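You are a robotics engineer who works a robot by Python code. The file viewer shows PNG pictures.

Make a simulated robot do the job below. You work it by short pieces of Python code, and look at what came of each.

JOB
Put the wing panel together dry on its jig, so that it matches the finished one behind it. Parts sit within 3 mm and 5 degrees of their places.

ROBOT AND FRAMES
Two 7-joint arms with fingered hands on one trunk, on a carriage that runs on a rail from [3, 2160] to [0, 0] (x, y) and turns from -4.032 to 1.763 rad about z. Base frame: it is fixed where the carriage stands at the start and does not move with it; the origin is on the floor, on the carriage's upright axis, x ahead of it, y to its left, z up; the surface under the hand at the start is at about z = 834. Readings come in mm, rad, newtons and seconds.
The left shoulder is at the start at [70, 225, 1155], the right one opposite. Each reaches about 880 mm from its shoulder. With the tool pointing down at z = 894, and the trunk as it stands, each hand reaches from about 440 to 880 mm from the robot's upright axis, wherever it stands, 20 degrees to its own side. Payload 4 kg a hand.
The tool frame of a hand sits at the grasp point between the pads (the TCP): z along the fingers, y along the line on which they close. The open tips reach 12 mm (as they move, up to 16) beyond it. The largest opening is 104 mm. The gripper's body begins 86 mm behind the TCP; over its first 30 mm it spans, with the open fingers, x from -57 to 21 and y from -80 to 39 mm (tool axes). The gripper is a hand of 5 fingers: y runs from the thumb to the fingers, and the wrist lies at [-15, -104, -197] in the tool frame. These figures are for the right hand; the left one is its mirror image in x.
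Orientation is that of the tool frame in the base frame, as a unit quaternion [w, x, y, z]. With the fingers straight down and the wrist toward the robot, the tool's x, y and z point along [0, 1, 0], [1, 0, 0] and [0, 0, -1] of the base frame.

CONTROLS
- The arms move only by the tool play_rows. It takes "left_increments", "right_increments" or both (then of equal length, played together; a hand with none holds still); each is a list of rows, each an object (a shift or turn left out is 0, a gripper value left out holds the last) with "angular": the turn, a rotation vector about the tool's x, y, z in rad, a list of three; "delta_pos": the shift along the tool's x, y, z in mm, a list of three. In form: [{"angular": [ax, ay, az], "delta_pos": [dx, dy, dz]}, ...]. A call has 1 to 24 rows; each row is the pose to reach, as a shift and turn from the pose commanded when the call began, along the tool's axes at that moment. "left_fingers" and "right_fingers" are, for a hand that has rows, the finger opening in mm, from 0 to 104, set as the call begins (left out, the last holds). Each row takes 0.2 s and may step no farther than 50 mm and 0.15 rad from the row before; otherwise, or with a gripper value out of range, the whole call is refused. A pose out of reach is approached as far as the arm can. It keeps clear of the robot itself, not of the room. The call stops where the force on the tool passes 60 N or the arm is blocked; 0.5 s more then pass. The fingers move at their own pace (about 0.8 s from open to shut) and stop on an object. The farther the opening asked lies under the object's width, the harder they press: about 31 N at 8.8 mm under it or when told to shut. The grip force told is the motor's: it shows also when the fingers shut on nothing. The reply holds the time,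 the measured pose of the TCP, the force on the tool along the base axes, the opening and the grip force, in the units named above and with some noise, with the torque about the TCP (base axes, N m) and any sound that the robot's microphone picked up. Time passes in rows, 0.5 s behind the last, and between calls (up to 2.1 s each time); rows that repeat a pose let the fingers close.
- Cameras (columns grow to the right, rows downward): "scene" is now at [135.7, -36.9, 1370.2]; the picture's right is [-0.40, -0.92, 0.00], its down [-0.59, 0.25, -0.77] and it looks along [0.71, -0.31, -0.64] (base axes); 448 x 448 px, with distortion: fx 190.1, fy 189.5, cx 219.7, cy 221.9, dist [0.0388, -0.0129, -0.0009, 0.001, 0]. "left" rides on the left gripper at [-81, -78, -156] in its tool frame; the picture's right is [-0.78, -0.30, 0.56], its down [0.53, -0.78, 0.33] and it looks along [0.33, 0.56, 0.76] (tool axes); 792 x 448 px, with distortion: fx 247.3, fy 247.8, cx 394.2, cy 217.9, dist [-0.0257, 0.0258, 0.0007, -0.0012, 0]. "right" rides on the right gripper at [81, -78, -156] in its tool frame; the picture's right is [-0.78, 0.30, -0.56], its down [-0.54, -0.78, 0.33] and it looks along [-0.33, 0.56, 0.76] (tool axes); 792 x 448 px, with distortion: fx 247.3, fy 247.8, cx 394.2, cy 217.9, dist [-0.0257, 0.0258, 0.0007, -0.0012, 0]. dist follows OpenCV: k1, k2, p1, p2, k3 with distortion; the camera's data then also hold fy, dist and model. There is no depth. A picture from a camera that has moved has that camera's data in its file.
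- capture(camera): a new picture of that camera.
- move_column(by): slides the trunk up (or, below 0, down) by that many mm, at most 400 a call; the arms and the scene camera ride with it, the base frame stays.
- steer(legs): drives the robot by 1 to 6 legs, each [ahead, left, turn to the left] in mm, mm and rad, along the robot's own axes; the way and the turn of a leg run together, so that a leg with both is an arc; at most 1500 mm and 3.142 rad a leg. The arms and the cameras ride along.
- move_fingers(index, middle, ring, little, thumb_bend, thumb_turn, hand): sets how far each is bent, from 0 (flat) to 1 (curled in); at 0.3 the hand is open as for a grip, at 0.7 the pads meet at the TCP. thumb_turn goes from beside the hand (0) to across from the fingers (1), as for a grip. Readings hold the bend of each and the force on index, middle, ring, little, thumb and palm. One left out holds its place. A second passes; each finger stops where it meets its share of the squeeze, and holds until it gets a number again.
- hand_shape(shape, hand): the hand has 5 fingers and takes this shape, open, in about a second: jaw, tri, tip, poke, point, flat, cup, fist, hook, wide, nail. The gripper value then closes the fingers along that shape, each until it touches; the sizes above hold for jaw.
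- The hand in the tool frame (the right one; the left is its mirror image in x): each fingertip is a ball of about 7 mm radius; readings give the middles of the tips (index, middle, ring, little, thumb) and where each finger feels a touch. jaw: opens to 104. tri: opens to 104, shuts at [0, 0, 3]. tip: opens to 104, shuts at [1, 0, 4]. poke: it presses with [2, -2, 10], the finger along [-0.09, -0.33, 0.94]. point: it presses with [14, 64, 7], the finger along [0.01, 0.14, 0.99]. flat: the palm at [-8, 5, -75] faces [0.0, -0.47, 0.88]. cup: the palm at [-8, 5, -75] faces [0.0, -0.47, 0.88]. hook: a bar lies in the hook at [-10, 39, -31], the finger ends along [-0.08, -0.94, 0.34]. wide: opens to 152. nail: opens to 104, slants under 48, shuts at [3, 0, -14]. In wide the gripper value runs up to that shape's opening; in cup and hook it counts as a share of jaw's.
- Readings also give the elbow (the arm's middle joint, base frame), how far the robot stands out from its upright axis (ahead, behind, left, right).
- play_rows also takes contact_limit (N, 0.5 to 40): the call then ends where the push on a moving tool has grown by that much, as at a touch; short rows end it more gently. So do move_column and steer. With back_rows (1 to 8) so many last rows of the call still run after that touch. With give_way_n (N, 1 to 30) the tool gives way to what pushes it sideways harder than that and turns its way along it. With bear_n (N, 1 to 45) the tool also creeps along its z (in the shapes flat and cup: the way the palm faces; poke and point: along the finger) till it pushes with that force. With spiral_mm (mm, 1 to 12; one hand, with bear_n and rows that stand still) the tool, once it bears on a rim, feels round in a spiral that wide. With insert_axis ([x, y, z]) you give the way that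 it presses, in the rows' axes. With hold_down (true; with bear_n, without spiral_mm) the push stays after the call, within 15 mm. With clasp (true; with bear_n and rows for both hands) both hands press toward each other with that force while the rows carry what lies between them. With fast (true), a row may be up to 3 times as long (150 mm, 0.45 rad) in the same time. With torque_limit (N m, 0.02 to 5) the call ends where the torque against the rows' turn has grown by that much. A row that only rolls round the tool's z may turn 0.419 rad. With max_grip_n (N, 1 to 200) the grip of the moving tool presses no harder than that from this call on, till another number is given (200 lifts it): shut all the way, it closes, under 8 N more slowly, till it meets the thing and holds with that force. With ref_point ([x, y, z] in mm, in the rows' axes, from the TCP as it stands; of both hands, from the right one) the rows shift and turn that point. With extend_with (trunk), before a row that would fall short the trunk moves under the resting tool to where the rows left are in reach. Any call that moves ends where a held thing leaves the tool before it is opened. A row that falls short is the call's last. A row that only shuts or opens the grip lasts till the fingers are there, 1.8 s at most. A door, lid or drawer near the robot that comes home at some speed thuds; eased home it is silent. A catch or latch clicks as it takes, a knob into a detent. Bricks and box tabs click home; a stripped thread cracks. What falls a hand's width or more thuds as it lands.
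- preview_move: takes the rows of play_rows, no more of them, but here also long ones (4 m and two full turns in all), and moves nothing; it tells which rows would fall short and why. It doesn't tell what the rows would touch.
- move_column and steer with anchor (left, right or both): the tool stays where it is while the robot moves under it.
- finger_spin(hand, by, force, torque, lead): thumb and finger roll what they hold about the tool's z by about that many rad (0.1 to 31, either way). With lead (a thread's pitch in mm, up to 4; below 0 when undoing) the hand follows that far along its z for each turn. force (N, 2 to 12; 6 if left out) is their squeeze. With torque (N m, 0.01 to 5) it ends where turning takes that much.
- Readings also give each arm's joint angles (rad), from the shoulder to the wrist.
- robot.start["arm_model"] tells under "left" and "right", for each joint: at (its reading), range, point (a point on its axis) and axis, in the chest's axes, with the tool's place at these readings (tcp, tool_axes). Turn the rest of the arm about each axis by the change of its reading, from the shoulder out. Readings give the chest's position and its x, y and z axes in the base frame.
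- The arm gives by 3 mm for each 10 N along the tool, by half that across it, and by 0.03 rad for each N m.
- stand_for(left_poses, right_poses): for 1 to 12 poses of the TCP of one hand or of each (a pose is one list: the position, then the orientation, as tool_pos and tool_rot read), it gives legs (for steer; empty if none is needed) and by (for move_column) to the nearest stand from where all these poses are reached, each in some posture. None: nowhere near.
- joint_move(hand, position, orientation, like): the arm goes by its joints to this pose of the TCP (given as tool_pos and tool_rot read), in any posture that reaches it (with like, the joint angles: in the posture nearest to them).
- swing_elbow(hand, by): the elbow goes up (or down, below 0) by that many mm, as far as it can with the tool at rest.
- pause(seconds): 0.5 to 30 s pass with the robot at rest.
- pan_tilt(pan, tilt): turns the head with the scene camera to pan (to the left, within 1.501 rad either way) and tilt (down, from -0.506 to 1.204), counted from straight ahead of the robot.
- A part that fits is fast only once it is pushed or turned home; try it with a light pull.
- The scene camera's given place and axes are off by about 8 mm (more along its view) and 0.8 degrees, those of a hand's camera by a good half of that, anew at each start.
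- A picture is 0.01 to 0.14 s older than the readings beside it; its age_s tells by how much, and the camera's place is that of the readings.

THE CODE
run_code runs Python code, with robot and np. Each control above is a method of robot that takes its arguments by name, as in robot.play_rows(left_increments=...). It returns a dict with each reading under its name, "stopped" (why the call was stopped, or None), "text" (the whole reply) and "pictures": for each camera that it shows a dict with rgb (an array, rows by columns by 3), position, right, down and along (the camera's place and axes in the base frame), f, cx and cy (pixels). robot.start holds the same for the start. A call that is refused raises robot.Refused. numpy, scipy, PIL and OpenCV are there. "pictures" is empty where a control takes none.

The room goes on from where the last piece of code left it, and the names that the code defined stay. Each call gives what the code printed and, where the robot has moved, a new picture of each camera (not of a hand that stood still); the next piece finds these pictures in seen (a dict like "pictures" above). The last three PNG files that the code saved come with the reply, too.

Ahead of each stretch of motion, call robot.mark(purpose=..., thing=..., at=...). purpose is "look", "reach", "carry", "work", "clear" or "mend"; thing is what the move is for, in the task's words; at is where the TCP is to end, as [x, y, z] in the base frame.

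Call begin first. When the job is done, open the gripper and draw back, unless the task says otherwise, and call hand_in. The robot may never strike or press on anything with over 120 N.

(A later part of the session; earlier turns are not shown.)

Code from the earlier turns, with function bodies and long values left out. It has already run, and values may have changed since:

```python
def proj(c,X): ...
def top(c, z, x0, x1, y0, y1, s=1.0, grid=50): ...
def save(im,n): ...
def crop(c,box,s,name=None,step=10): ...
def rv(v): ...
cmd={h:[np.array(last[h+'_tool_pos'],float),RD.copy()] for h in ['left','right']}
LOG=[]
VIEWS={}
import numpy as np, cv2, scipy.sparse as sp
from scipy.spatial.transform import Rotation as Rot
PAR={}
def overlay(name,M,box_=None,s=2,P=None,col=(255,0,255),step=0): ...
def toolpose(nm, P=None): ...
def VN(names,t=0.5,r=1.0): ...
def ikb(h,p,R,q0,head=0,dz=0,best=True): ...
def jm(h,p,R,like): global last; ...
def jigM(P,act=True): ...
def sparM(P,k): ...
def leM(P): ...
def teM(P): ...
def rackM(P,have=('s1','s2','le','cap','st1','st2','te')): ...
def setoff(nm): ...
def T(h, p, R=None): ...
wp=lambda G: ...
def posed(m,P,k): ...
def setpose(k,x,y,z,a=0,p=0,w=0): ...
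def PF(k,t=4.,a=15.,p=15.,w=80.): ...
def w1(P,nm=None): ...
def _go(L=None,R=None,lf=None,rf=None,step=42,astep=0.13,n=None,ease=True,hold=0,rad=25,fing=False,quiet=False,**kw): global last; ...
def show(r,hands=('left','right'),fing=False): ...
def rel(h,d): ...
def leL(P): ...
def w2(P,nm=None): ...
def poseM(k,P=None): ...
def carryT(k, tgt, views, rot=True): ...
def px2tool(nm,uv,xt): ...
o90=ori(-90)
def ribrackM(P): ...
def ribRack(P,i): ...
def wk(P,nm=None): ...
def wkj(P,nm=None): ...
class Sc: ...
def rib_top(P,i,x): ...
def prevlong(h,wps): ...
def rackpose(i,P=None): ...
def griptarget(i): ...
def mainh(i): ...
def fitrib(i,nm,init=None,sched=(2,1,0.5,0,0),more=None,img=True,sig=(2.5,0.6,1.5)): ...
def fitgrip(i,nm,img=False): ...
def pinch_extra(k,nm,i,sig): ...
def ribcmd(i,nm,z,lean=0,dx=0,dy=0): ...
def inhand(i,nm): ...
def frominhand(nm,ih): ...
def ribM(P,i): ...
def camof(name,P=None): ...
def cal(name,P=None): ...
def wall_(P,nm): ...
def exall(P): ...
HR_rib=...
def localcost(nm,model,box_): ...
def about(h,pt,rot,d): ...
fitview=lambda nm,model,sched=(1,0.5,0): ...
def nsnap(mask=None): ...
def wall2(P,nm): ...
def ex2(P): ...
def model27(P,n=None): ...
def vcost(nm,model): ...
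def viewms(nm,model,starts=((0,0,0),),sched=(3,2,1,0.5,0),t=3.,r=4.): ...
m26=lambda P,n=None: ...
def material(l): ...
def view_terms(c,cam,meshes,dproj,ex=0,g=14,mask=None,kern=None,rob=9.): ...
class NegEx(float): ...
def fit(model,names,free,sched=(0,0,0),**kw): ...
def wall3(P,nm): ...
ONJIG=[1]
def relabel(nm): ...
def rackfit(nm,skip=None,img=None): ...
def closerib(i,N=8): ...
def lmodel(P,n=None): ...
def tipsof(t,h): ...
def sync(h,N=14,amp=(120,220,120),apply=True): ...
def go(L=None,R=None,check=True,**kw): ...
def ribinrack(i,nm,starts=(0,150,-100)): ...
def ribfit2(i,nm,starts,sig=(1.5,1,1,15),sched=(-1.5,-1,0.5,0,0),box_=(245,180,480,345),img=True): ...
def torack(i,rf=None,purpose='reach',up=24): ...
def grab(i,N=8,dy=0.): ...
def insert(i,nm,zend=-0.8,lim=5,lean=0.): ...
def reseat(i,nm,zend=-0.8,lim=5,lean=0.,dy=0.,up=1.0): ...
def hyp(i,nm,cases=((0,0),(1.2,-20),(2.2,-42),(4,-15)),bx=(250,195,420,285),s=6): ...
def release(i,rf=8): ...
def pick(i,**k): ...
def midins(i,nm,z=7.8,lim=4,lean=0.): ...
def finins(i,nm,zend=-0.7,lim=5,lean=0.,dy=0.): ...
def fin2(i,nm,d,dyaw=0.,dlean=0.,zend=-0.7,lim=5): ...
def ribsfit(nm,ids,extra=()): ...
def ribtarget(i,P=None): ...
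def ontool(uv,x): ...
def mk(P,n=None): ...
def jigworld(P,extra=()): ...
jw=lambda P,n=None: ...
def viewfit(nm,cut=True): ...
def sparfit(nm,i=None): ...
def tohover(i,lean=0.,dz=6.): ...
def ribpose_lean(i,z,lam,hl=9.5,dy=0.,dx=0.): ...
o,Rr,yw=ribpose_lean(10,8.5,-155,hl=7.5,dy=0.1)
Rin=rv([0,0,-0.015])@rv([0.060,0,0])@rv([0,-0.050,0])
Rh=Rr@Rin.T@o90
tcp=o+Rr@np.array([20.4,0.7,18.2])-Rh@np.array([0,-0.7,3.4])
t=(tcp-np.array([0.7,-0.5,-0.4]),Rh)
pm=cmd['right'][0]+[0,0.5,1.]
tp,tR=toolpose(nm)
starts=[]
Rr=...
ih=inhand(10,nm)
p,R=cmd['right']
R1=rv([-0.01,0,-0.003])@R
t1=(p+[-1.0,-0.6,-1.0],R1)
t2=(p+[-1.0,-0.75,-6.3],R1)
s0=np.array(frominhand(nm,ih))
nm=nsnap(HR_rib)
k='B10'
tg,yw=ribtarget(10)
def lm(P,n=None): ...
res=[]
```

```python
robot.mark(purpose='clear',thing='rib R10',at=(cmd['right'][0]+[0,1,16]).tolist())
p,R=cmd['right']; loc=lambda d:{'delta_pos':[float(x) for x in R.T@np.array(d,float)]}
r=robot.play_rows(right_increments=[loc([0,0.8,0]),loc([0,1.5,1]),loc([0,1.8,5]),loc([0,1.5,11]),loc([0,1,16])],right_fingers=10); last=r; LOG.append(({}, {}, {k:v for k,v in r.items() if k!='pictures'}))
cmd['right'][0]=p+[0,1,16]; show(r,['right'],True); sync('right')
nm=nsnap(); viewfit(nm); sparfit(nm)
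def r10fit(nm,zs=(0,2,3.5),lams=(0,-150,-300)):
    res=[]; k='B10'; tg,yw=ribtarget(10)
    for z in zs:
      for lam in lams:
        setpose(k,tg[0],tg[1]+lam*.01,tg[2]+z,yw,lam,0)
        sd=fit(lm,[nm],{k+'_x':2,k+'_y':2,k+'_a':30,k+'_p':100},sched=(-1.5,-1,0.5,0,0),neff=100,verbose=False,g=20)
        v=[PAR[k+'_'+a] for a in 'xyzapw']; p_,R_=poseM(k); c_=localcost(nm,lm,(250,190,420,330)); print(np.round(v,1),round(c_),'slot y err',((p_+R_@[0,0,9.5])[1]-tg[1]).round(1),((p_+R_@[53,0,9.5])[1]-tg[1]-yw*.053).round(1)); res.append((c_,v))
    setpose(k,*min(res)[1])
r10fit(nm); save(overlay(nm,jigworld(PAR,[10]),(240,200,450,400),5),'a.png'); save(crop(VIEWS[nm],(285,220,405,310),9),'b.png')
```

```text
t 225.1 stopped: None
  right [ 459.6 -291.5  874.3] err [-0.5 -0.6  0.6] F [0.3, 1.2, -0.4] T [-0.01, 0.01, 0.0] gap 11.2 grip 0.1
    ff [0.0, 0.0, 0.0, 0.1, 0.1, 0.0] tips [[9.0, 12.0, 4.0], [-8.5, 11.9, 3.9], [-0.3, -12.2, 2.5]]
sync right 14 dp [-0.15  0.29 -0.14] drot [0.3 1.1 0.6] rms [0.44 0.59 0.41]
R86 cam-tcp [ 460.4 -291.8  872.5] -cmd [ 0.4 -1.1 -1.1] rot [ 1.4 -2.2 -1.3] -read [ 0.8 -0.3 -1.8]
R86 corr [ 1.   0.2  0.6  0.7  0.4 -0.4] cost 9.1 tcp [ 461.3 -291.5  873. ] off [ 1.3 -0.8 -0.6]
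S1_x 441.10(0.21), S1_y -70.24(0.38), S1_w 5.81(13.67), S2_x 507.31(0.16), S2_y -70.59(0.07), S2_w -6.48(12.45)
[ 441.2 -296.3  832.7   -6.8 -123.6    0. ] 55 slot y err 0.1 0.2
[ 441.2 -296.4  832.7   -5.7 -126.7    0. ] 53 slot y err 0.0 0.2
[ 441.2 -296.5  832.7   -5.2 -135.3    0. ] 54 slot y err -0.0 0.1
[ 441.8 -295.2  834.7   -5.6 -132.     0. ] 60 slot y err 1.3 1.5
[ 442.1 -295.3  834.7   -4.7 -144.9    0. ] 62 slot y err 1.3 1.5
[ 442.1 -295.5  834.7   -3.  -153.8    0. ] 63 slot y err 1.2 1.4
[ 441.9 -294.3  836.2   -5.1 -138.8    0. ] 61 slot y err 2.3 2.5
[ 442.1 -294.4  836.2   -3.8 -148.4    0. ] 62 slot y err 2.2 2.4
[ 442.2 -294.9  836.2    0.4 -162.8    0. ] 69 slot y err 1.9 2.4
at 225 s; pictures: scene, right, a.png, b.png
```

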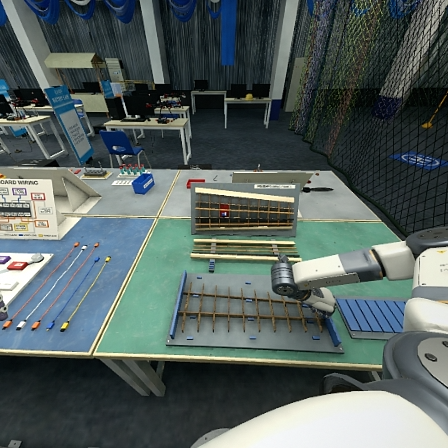

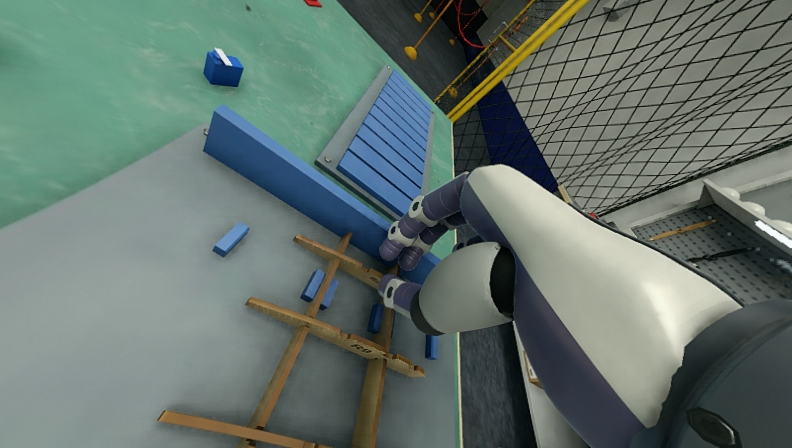

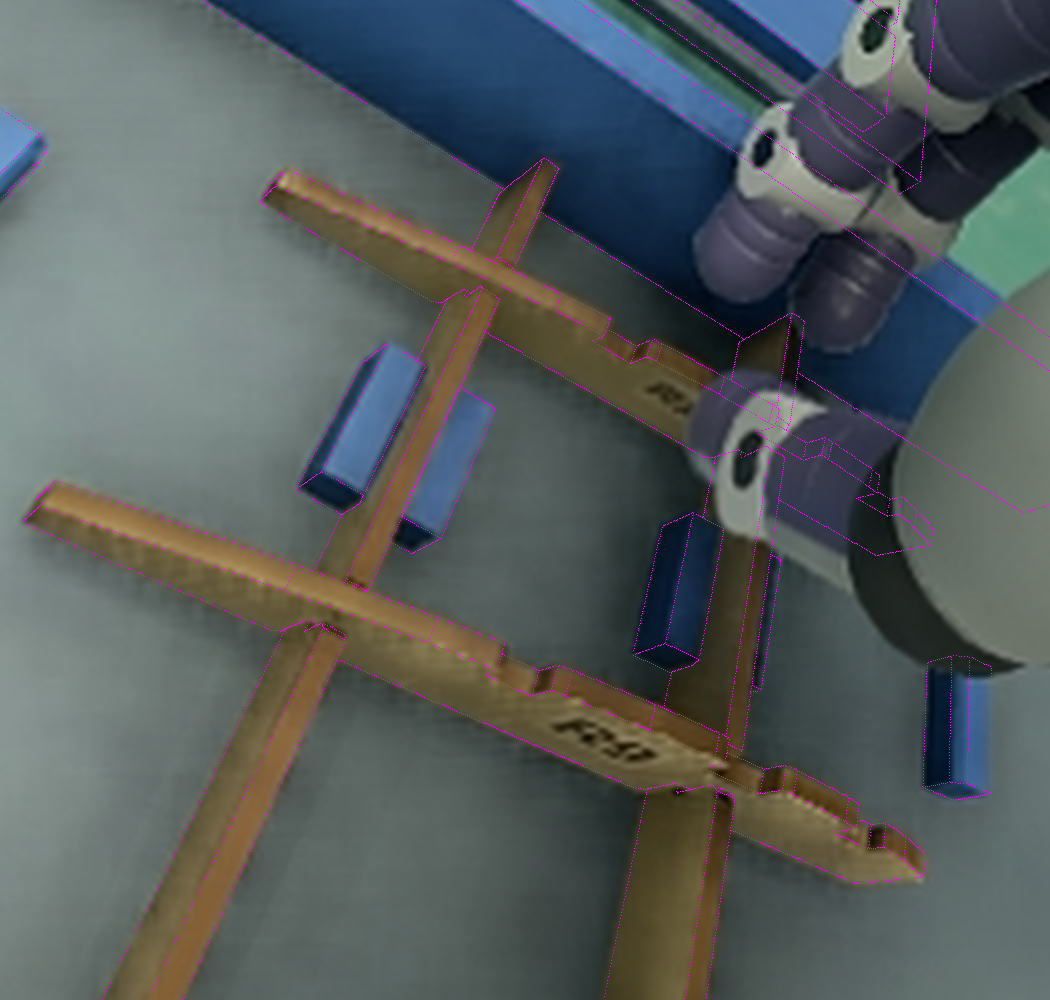

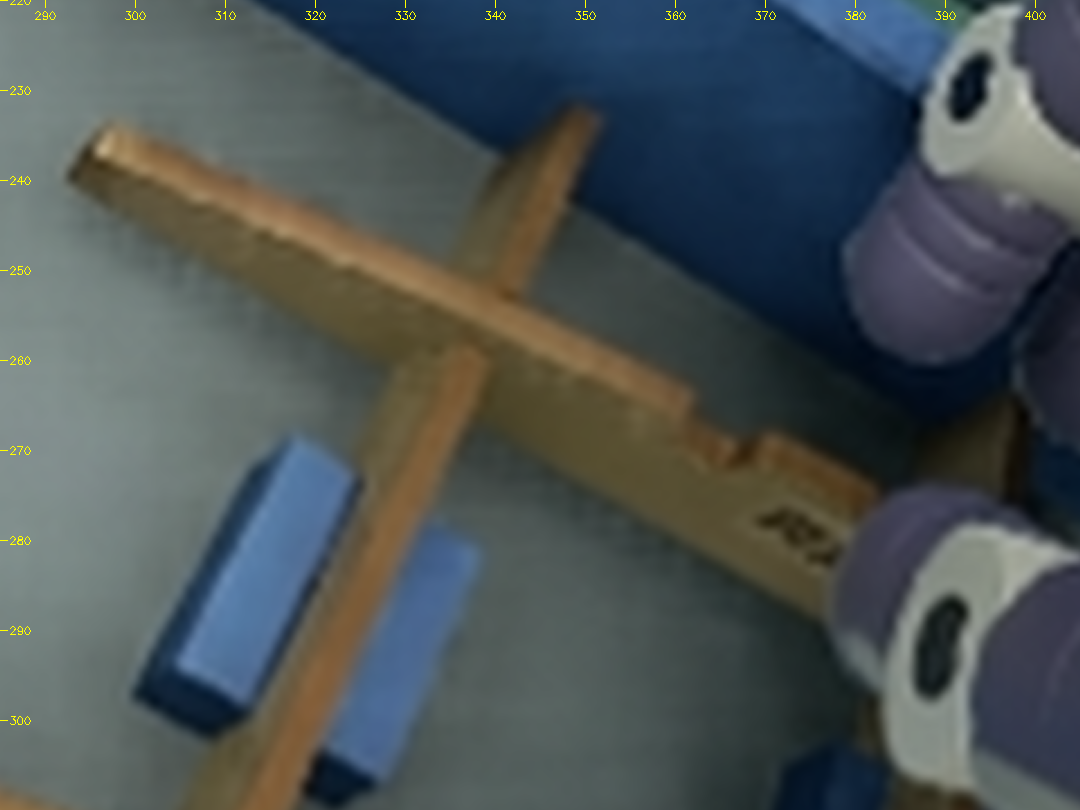

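```python
ONJIG.append(10)
Rn=rv([-0.10,0,-0.005])@o90; thumb=np.array([0,-33.,5.])
tgt=np.array([463.,-281.5,832.7+19.5])-Rn@thumb-np.array([1.2,-0.5,-0.4]); print(tgt)
robot.mark(purpose='mend',thing='rib R10',at=tgt.tolist())
p=cmd['right'][0]
r=go(R=[(p+[0,0,14],None),(np.r_[tgt[:2],888.],Rn)],step=20,rad=8,quiet=True)
r=go(R=(tgt+[0,0,3],Rn),rf=52,step=6,contact_limit=4,fing=True)
HR_wide=[(365,330),(330,300),(350,250),(372,150),(440,130),(520,160),(792,290),(792,448),(560,448),(500,370),(420,375)]
nm=nsnap(HR_wide); viewfit(nm,cut=False); r10fit(nm,zs=(0,),lams=(-130,))
save(overlay(nm,jigworld(PAR),(240,130,500,400),4),'a.png')
```

```text
[ 461.637 -313.336  860.87 ]
sync right 14 dp [-0.16  0.11  0.29] drot [-0.3  0.9 -1.2] rms [0.39 0.49 0.38]
t 227.7 stopped: None
  right [ 461.3 -315.   863.1] err [-0.3 -1.7 -0.8] F [-0.7, -0.3, 0.9] T [0.0, 0.01, 0.0] gap 51.3 grip 0.0
    ff [0.0, 0.0, 0.1, 0.0, 0.1, 0.0] tips [[9.5, 33.7, 4.5], [-10.0, 33.1, 4.2], [-0.4, -33.7, 3.0]]
sync right 14 dp [ 0.48 -0.03  0.27] drot [-0.3 -1.9  1. ] rms [0.59 0.41 0.38]
R87 cam-tcp [ 462.5 -316.3  863.9] -cmd [ 0.4 -2.9 -0.2] rot [-2.8  0.3  2. ] -read [ 1.2 -1.3  0.8]
R87 corr [ 0.   1.3 -0.9  1.   0.5 -0.3] cost 9.1 tcp [ 462.4 -314.9  863. ] off [ 0.3 -1.5 -1.2]
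[ 441.5 -296.4  832.7   -3.2 -121.2    0. ] 47 slot y err 0.0 0.3
at 228 s; pictures: scene, right, a.png
```

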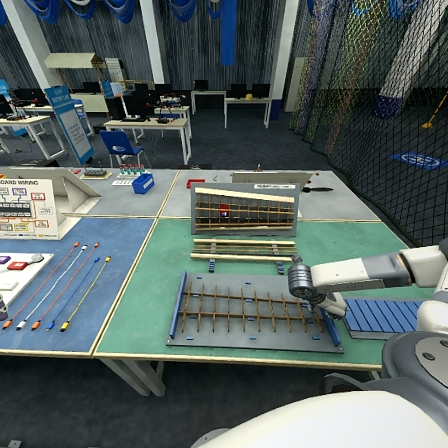

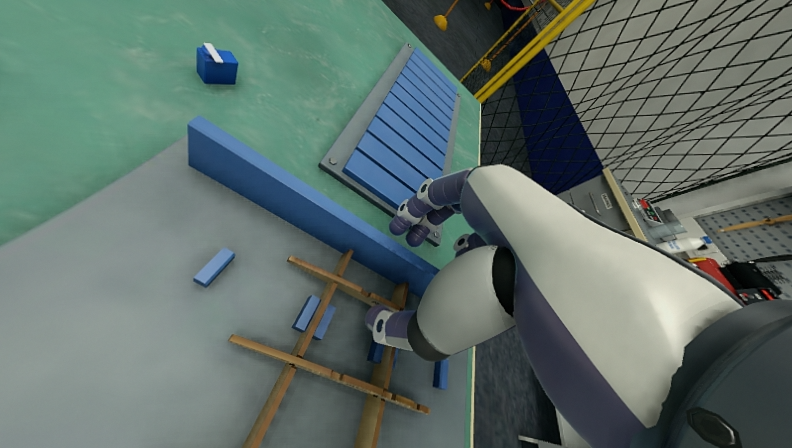

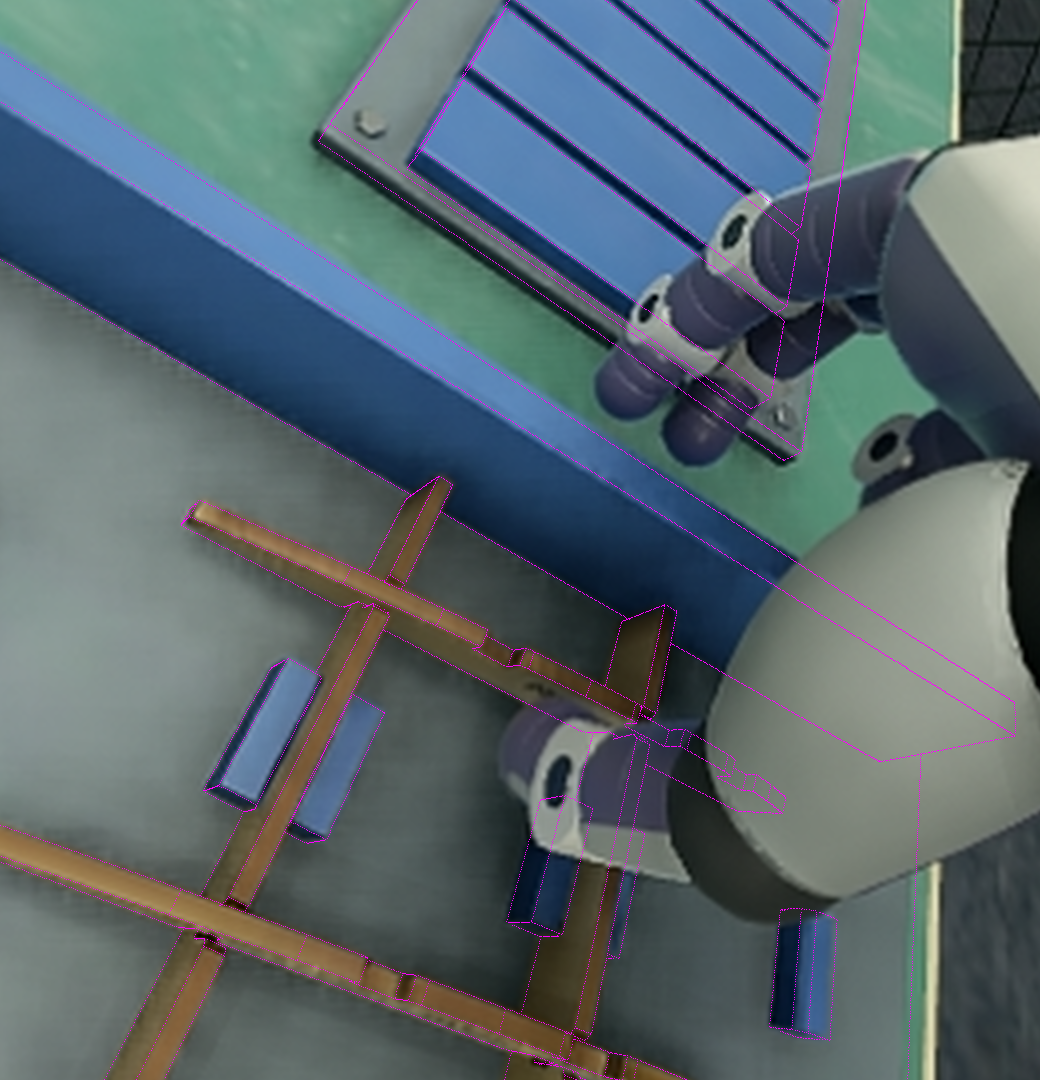

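```python
def ballcirc(nm,cen,r_):
    c=cal(nm); d=cen-c['position']; L_=np.linalg.norm(d); d/=L_; a=np.cross(d,[0,0,1.]);a/=np.linalg.norm(a);b=np.cross(d,a); th=np.linspace(0,2*np.pi,90)
    return proj(c,cen+r_*(np.cos(th)[:,None]*a+np.sin(th)[:,None]*b))
def drawballs(nm,bx,s,tips,r_=7):
    im=crop(VIEWS[nm],bx,s,None,10).copy(); tp,tR=toolpose(nm)
    for t_ in tips:
        for u in ballcirc(nm,tp+tR@np.array(t_),r_): cv2.circle(im,tuple(np.round((u-bx[:2])*s).astype(int)),1,(255,0,255),-1)
    return im
ft=last['right_fingertips']; save(drawballs(nm,(350,200,450,350),7,[ft[0],ft[1],ft[4]]),'b.png')
p=cmd['right'][0]; robot.mark(purpose='mend',thing='rib R10',at=(p+[0,-5.5,-4.5]).tolist())
r=go(R=[(p+[0,-1.5,-4.5],None),(p+[0,-4.4,-4.5],None)],step=2,contact_limit=3,rad=1,hold=1,fing=True)
nm=nsnap(HR_wide); viewfit(nm,cut=False); r10fit(nm,zs=(0,),lams=(-130,-40))
save(overlay(nm,jigworld(PAR),(270,220,450,370),6),'a.png')
```

```text
t 229.2 stopped: None
  right [ 460.5 -317.6  859.1] err [-1.6  0.2 -0.5] F [0.6, 1.1, 0.1] T [-0.02, 0.04, 0.03] gap 51.3 grip 0.1
    ff [0.0, 0.0, 0.0, 0.1, 0.1, 0.0] tips [[9.5, 33.7, 4.5], [-10.0, 33.1, 4.2], [-0.4, -33.7, 3.0]]
sync right 14 dp [-0.02  0.1   0.04] drot [ 0.4 -0.2  0.4] rms [0.62 0.39 0.41]
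R88 cam-tcp [ 461.6 -319.7  858.8] -cmd [-0.5 -2.  -0.8] rot [ 0.4  1.  -0.1] -read [ 1.1 -2.1 -0.3]
R88 corr [ 0.8  1.3 -0.4 -1.3  0.5  0.5] cost 9.2 tcp [ 462.4 -318.6  858.6] off [ 0.3 -1.  -1.1]
[ 441.2 -296.2  832.7   -3.7  -97.4    0. ] 37 slot y err 0.0 0.3
[ 441.1 -295.6  832.7   -9.3  -84.5    0. ] 38 slot y err 0.4 0.3
at 229 s; pictures: scene, right, b.png, a.png
```

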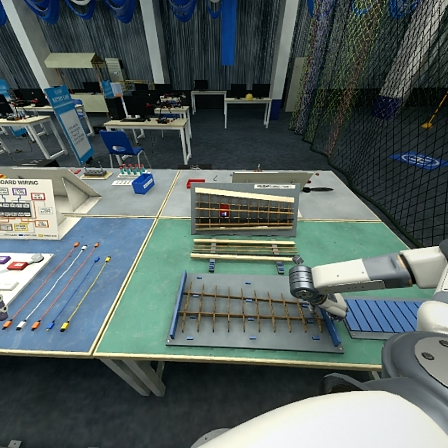

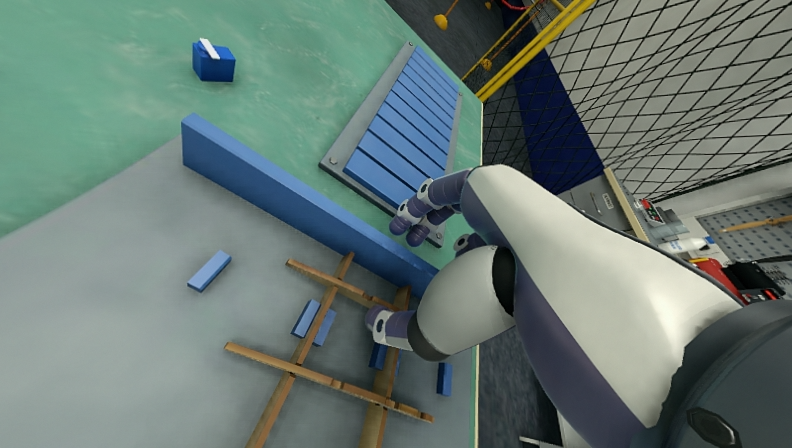

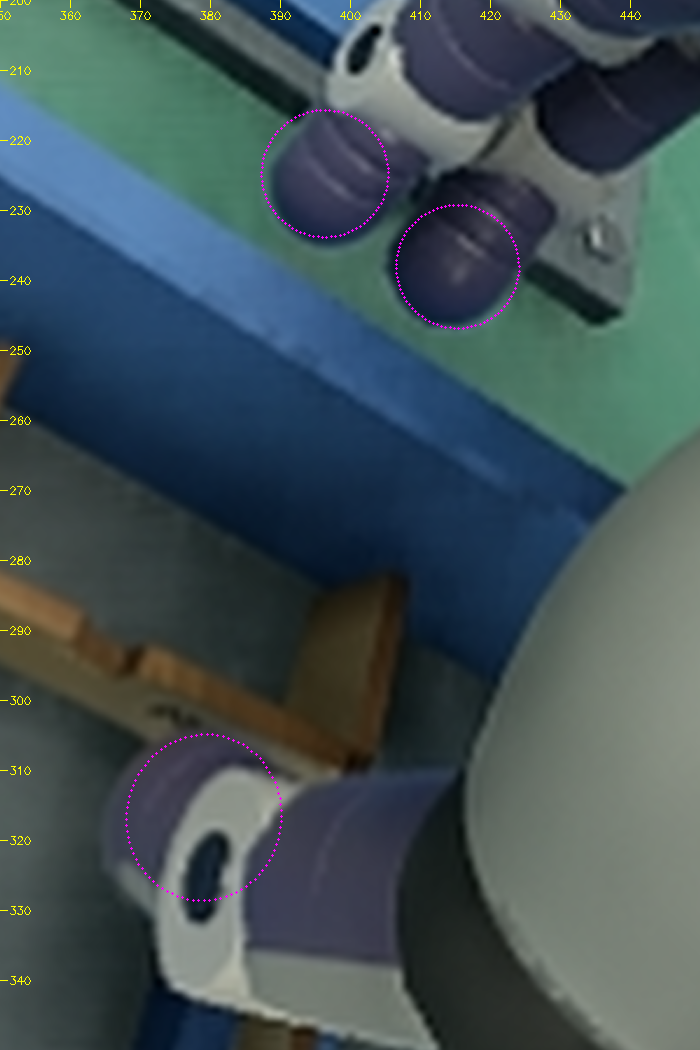

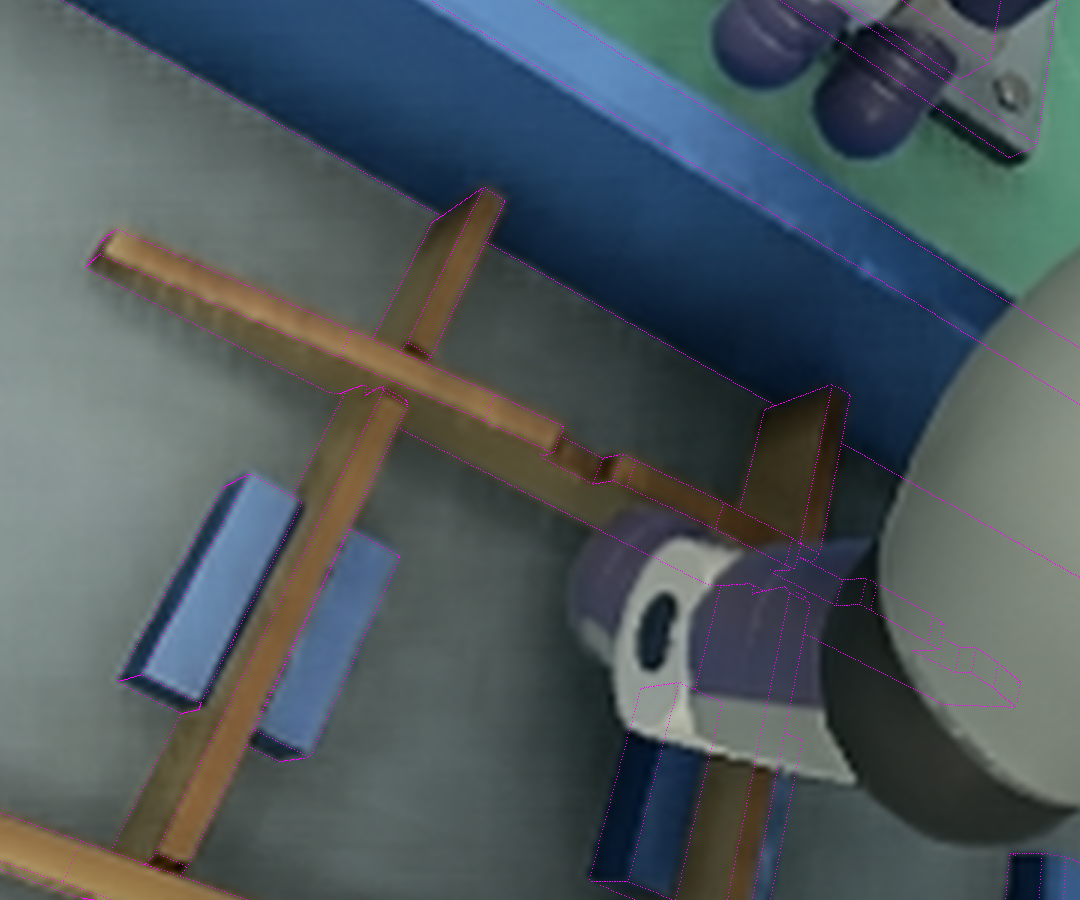

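```python
r=go(R=rel('right',[0,-1.9,0]),n=2,hold=1,fing=True)
nm=nsnap(HR_wide); viewfit(nm,cut=False); sparfit(nm); r10fit(nm,zs=(0,),lams=(-100,0,60)); print('top y',PAR['B10_y']-PAR['B10_p']*.0195)
save(overlay(nm,jigworld(PAR),(270,220,450,370),6),'a.png')
```

```text
t 230.0 stopped: None
  right [ 460.2 -320.7  859.5] err [-1.9 -1.1 -0.2] F [-0.4, 0.5, -0.2] T [-0.01, 0.0, 0.01] gap 51.3 grip 0.1
    ff [0.1, 0.0, 0.1, 0.0, 0.1, 0.0] tips [[9.5, 33.7, 4.5], [-10.0, 33.1, 4.2], [-0.4, -33.7, 3.0]]
sync right 14 dp [-0.04 -0.04 -0.  ] drot [ 0.1  0.  -0.2] rms [0.62 0.43 0.42]
R89 cam-tcp [ 462.5 -321.5  857.1] -cmd [ 0.5 -1.9 -2.6] rot [-0.7  0.8 -1.3] -read [ 2.3 -0.8 -2.4]
R89 corr [-0.2  1.4  0.4 -0.7  0.5  1. ] cost 9.3 tcp [ 462.4 -320.4  857.6] off [ 0.3 -0.8 -2. ]
S1_x 441.02(0.22), S1_y -69.85(0.15), S1_w -0.75(14.49), S2_x 507.33(0.16), S2_y -70.76(0.09), S2_w -10.11(12.75)
[ 441.2 -295.6  832.7    5.6   22.6    0. ] 67 slot y err -1.0 0.3
[ 441.2 -294.8  832.7   -2.2   55.4    0. ] 60 slot y err -0.5 0.4
[ 441.1 -294.5  832.7   -6.5   69.6    0. ] 65 slot y err -0.3 0.4
top y -295.9100015633647
at 230 s; pictures: scene, a.png
```

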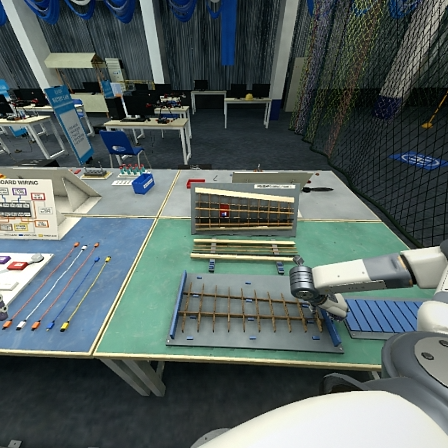

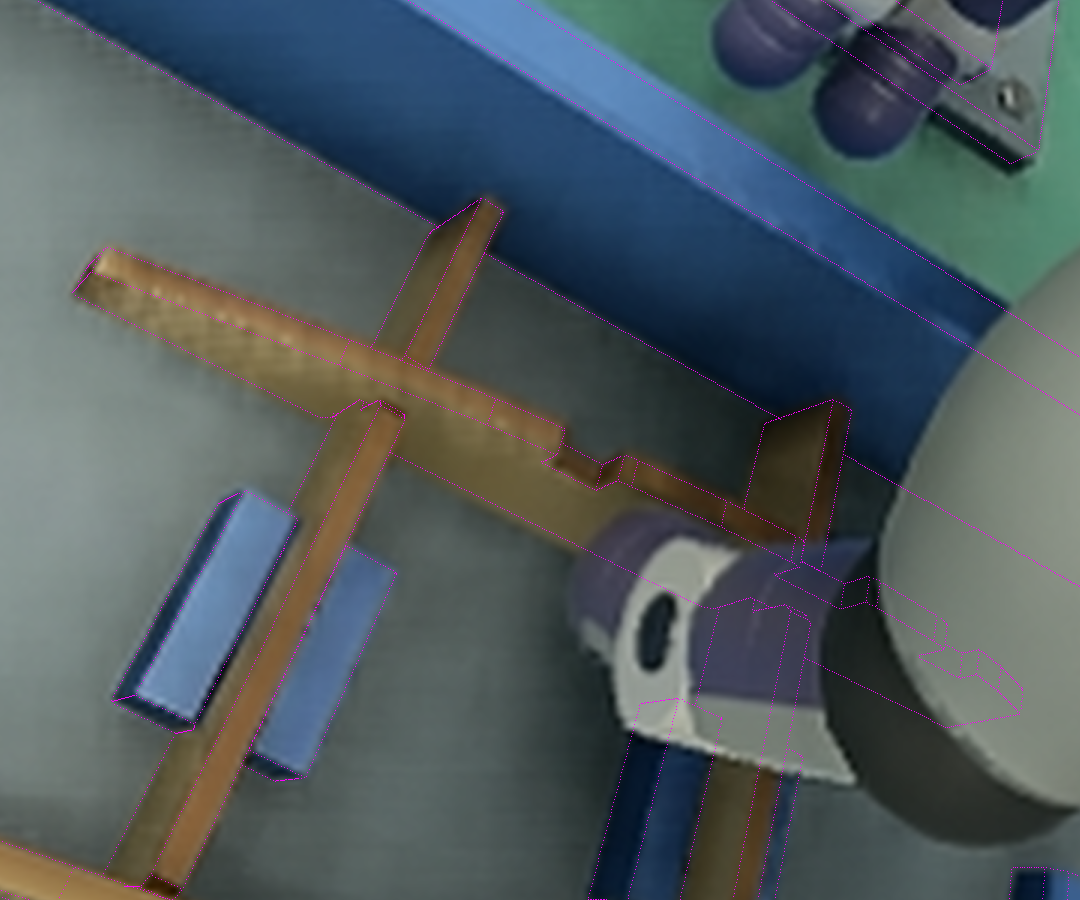

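```python
def redbox(v):
    im=VIEWS[v]['rgb'].astype(int); m=((im[...,0]>70)&(im[...,0]>2.2*im[...,1])&(im[...,0]>2.0*im[...,2])).astype(np.uint8)
    n,l,st,ce=cv2.connectedComponentsWithStats(cv2.dilate(m,np.ones((5,5),np.uint8))); return [(st[i].tolist()) for i in range(1,n) if st[i,4]>120]
for v in VIEWS:
    c=VIEWS[v]
    if c['rgb'].shape[1]!=792 : print(v,'scene?');continue
    u=proj(c,np.array([700,-715,822.])); d=np.linalg.norm(c['position']-[700,-715,822.])
    if -40<u[0]<830 and -40<u[1]<490: print(v,'tray',u.round(),round(d),c['position'].round())
```

```text
S0 scene?
R0 tray [458. 256.] 784 [ 314. -252. 1324.]
R1 tray [514. 403.] 641 [ 501. -183. 1119.]
S1 scene?
R2 tray [599. 386.] 670 [ 560. -102. 1052.]
R3 tray [545. 363.] 689 [ 554. -125. 1146.]
R4 tray [625. 391.] 672 [ 572.  -90. 1033.]
R5 tray [648. 398.] 665 [ 573.  -89. 1006.]
R6 tray [595. 282.] 745 [ 362.  -90. 1046.]
R7 tray [613. 281.] 734 [ 366.  -90. 1013.]
R8 tray [616. 280.] 734 [ 364.  -89. 1008.]
S8 scene?
R9 tray [631. 416.] 656 [ 576. -100. 1015.]
R10 tray [649. 414.] 648 [ 574. -102.  990.]
R11 tray [582. 293.] 715 [ 413.  -96. 1036.]
R12 tray [603. 290.] 704 [413. -96. 998.]
R13 tray [604. 291.] 703 [414. -96. 997.]
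R14 tray [168.  23.] 464 [ 468. -448. 1122.]
R15 tray [174.  20.] 463 [ 467. -446. 1119.]
R16 tray [267.  14.] 401 [ 552. -416. 1045.]
R17 tray [270. -17.] 386 [ 551. -415. 1014.]
R19 tray [414. -40.] 990 [ 545.  238. 1044.]
R21 tray [416. -27.] 993 [ 546.  246. 1022.]
R22 tray [415. -28.] 993 [ 544.  245. 1021.]
R23 tray [425. -20.] 997 [ 542.  250. 1020.]
R24 tray [427. -22.] 995 [ 543.  249. 1012.]
R25 tray [428. -24.] 993 [ 543.  247. 1010.]
R26 tray [126.  66.] 289 [ 551. -587. 1033.]
R27 tray [123.  46.] 279 [ 551. -584. 1018.]
R28 tray [405. -34.] 946 [ 547.  192. 1043.]
Sx scene?
R29 tray [125.  67.] 289 [ 551. -587. 1033.]
R30 tray [106.  32.] 272 [ 548. -586. 1008.]
R35 tray [219.   2.] 339 [ 549. -486. 1022.]
R36 tray [219.  17.] 344 [ 548. -486. 1029.]
R37 tray [222.  -4.] 329 [ 552. -487. 1007.]
R41 tray [296. -20.] 445 [ 549. -350. 1028.]
R43 tray [380. -36.] 849 [ 547.   92. 1036.]
R49 tray [-21. 101.] 264 [ 548. -654. 1029.]
R52 tray [396. -20.] 805 [ 540.   50. 1013.]
R53 tray [398. -35.] 799 [ 541.   46. 1006.]
R54 tray [398. -35.] 799 [ 541.   46. 1006.]
R55 tray [153.  43.] 302 [ 547. -557. 1029.]
R56 tray [144.   8.] 289 [ 546. -554. 1006.]
R57 tray [360. -38.] 751 [ 548.  -10. 1031.]
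R61 tray [239.   1.] 368 [ 544. -453. 1028.]
R62 tray [242. -23.] 357 [ 545. -452. 1005.]
R63 tray [358. -30.] 706 [ 545.  -59. 1031.]
R64 tray [353. -39.] 702 [ 543.  -57. 1012.]
R67 tray [39. 68.] 272 [ 544. -622. 1025.]
R68 tray [ 9. 30.] 256 [ 544. -621. 1003.]
R69 tray [346. -35.] 658 [ 544. -110. 1029.]
R71 tray [359. -36.] 657 [ 541. -103. 1001.]
R72 tray [359. -36.] 657 [ 542. -103. 1001.]
R73 tray [276. -18.] 420 [ 543. -383. 1026.]
R75 tray [342. -27.] 615 [ 540. -158. 1028.]
R79 tray [169. -16.] 314 [ 547. -528. 1023.]
R80 tray [170. -38.] 300 [ 551. -529. 1004.]
R81 tray [319. -39.] 562 [ 551. -212. 1023.]
R83 tray [313.  -2.] 577 [ 550. -186.  994.]
R84 tray [313.  -2.] 577 [ 550. -183.  987.]
R85 tray [313.  -3.] 577 [ 549. -183.  987.]
R86 tray [309.   6.] 582 [ 549. -182. 1003.]
R87 tray [321. -16.] 550 [ 543. -223. 1011.]
R88 tray [320. -22.] 545 [ 542. -227. 1006.]
R89 tray [320. -22.] 543 [ 543. -228. 1005.]
at 230 s; pictures: none, as the robot has not moved
```

```python
def cc(v,X,hw=60,hh=45,s=4.5):
    u=proj(cal(v),np.array(X,float)); x0=int(u[0]-hw);y0=int(u[1]-hh); im=crop(VIEWS[v],(x0,y0,x0+2*hw,y0+2*hh),s,None,10).copy(); cv2.putText(im,v,(40,50),0,0.7,(255,255,255),2); return im
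X=[695,-715,822]
save(np.vstack([np.hstack([cc('R26',X,66,48,4),cc('R55',X,66,48,4)]),np.hstack([cc('R30',X,66,48,4),cc('R67',[670,-720,822],66,48,4)])]),'a.png')
save(np.vstack([np.hstack([cc('R14',X,33,24,8),cc('R36',X,33,24,8)]),np.hstack([cc('R1',X,33,24,8),cc('R9',X,33,24,8)])]),'b.png')
```

```text
at 230 s; pictures: a.png, b.png
```

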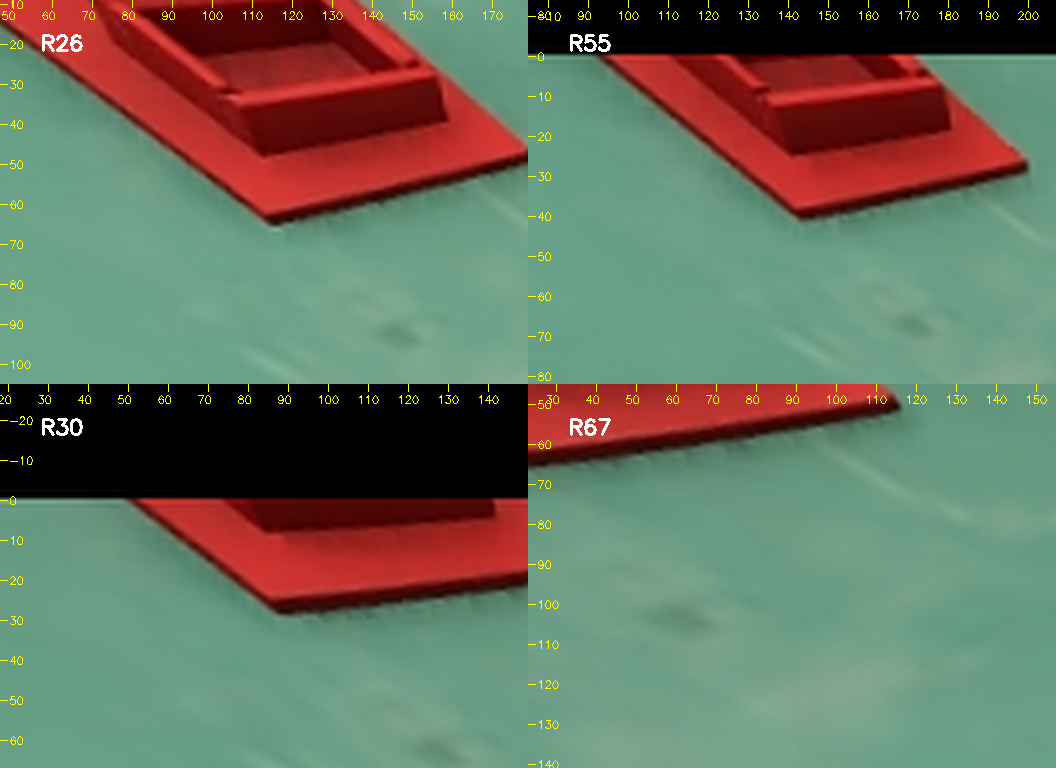

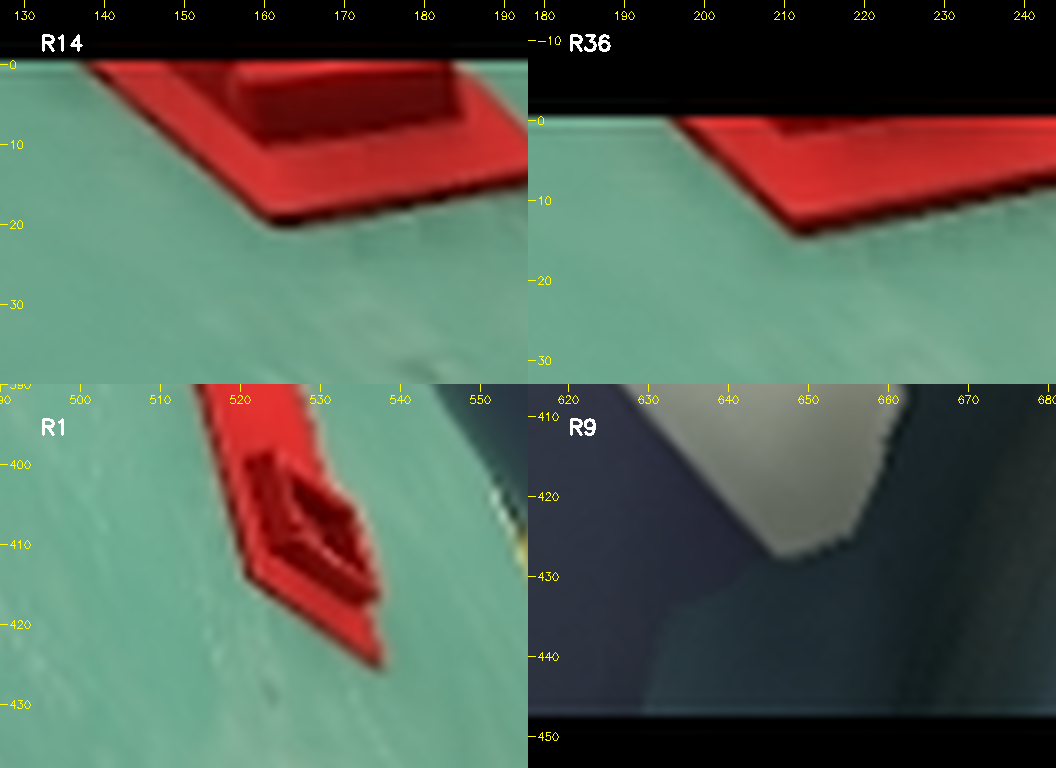

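```python
ims=[top(cal(v),821.5,680,800,-800,-690,3.2,10) for v in ('R26','R67','R1')]
ims2=[top(cal(v),829,680,800,-800,-690,3.2,10) for v in ('R26','R67','R1')]
save(np.vstack([np.hstack(ims),np.hstack(ims2)]),'a.png')
X=[735,-745,822]
save(np.vstack([np.hstack([cc('R26',[725,-745,822],80,55,3.3),cc('R67',[715,-755,822],80,55,3.3)]),np.hstack([cc('R1',X,40,27,6.6),cc('R0',X,40,27,6.6)])]),'b.png')
for v in ['R0','L0','R1','L1','L2','R2','R3','L4','R4','L5','L9','R9','L10','R10']: print(v,redbox(v),VIEWS[v]['position'].round())
```

```text
R0 [[730, 127, 10, 19, 127], [772, 200, 20, 19, 139], [711, 224, 29, 12, 211]] [ 314. -252. 1324.]
L0 [[373, 124, 30, 30, 554], [229, 153, 18, 27, 177]] [ 462.  -82. 1312.]
R1 [[187, 22, 44, 49, 1121], [510, 375, 30, 52, 821]] [ 501. -183. 1119.]
L1 [[413, 132, 42, 40, 885]] [ 493.   49. 1113.]
L2 [[313, 0, 33, 31, 466], [321, 4, 51, 60, 1331], [174, 131, 22, 32, 267]] [ 567.   -0. 1049.]
R2 [[728, 139, 13, 22, 165], [679, 206, 11, 19, 125]] [ 560. -102. 1052.]
R3 [[754, 129, 20, 28, 222], [696, 208, 13, 23, 151], [725, 235, 35, 9, 226], [741, 298, 24, 7, 155]] [ 554. -125. 1146.]
L4 [[302, 0, 57, 49, 1308], [164, 121, 21, 25, 240]] [ 573.   -3. 1035.]
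R4 [[770, 122, 22, 23, 230], [709, 201, 10, 21, 132], [743, 234, 21, 8, 131]] [ 572.  -90. 1033.]
L5 [[294, 0, 23, 26, 323], [152, 126, 18, 25, 202]] [ 572.   -2. 1010.]
L9 [[297, 36, 26, 29, 319], [304, 47, 26, 51, 586], [331, 60, 18, 20, 230], [191, 161, 16, 20, 133]] [ 577.  -43. 1017.]
R9 [[750, 208, 29, 37, 325], [690, 242, 27, 10, 177]] [ 576. -100. 1015.]
L10 [[282, 16, 16, 16, 123], [283, 20, 25, 28, 221], [316, 37, 14, 21, 178], [295, 57, 19, 19, 182]] [576. -41. 987.]
R10 [[701, 153, 8, 19, 121], [698, 242, 22, 10, 143]] [ 574. -102.  990.]
at 230 s; pictures: a.png, b.png
```

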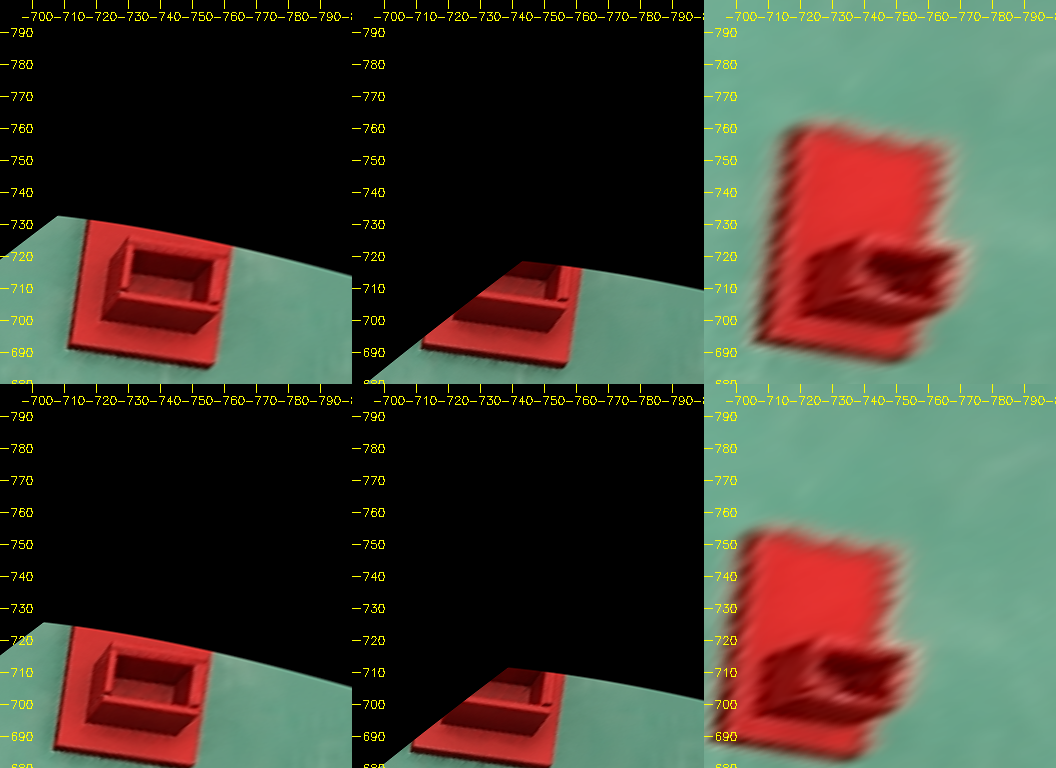

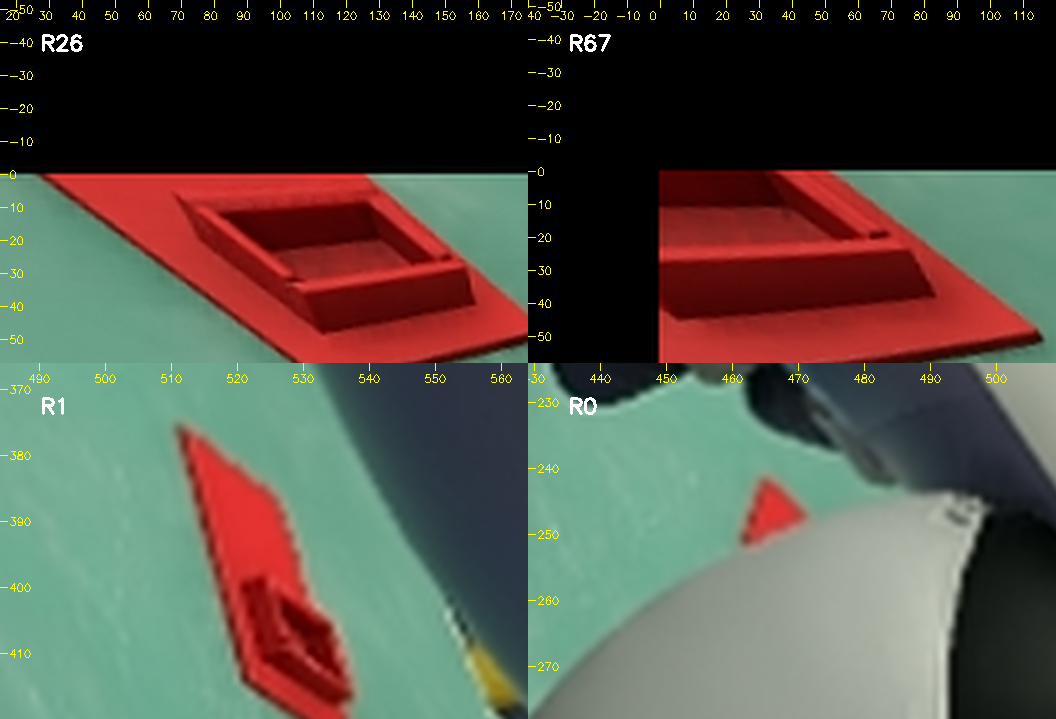

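```python
def cb(v,x,y,hw=44,hh=40,s=6):
    x0=int(x-hw);y0=int(y-hh); im=crop(VIEWS[v],(x0,y0,x0+2*hw,y0+2*hh),s,None,10).copy(); cv2.putText(im,v,(40,50),0,0.7,(255,255,255),2); return im
save(np.vstack([np.hstack([cb('R1',209,46),cb('L1',434,152)]),np.hstack([cb('L2',342,38),cb('L9',322,66)])]),'a.png')
save(np.vstack([np.hstack([cb('L4',330,38),cb('L10',310,48)]),np.hstack([cb('L0',388,139,22,20,12),cb('L5',312,38)])]),'b.png')
```

```text
at 230 s; pictures: a.png, b.png
```

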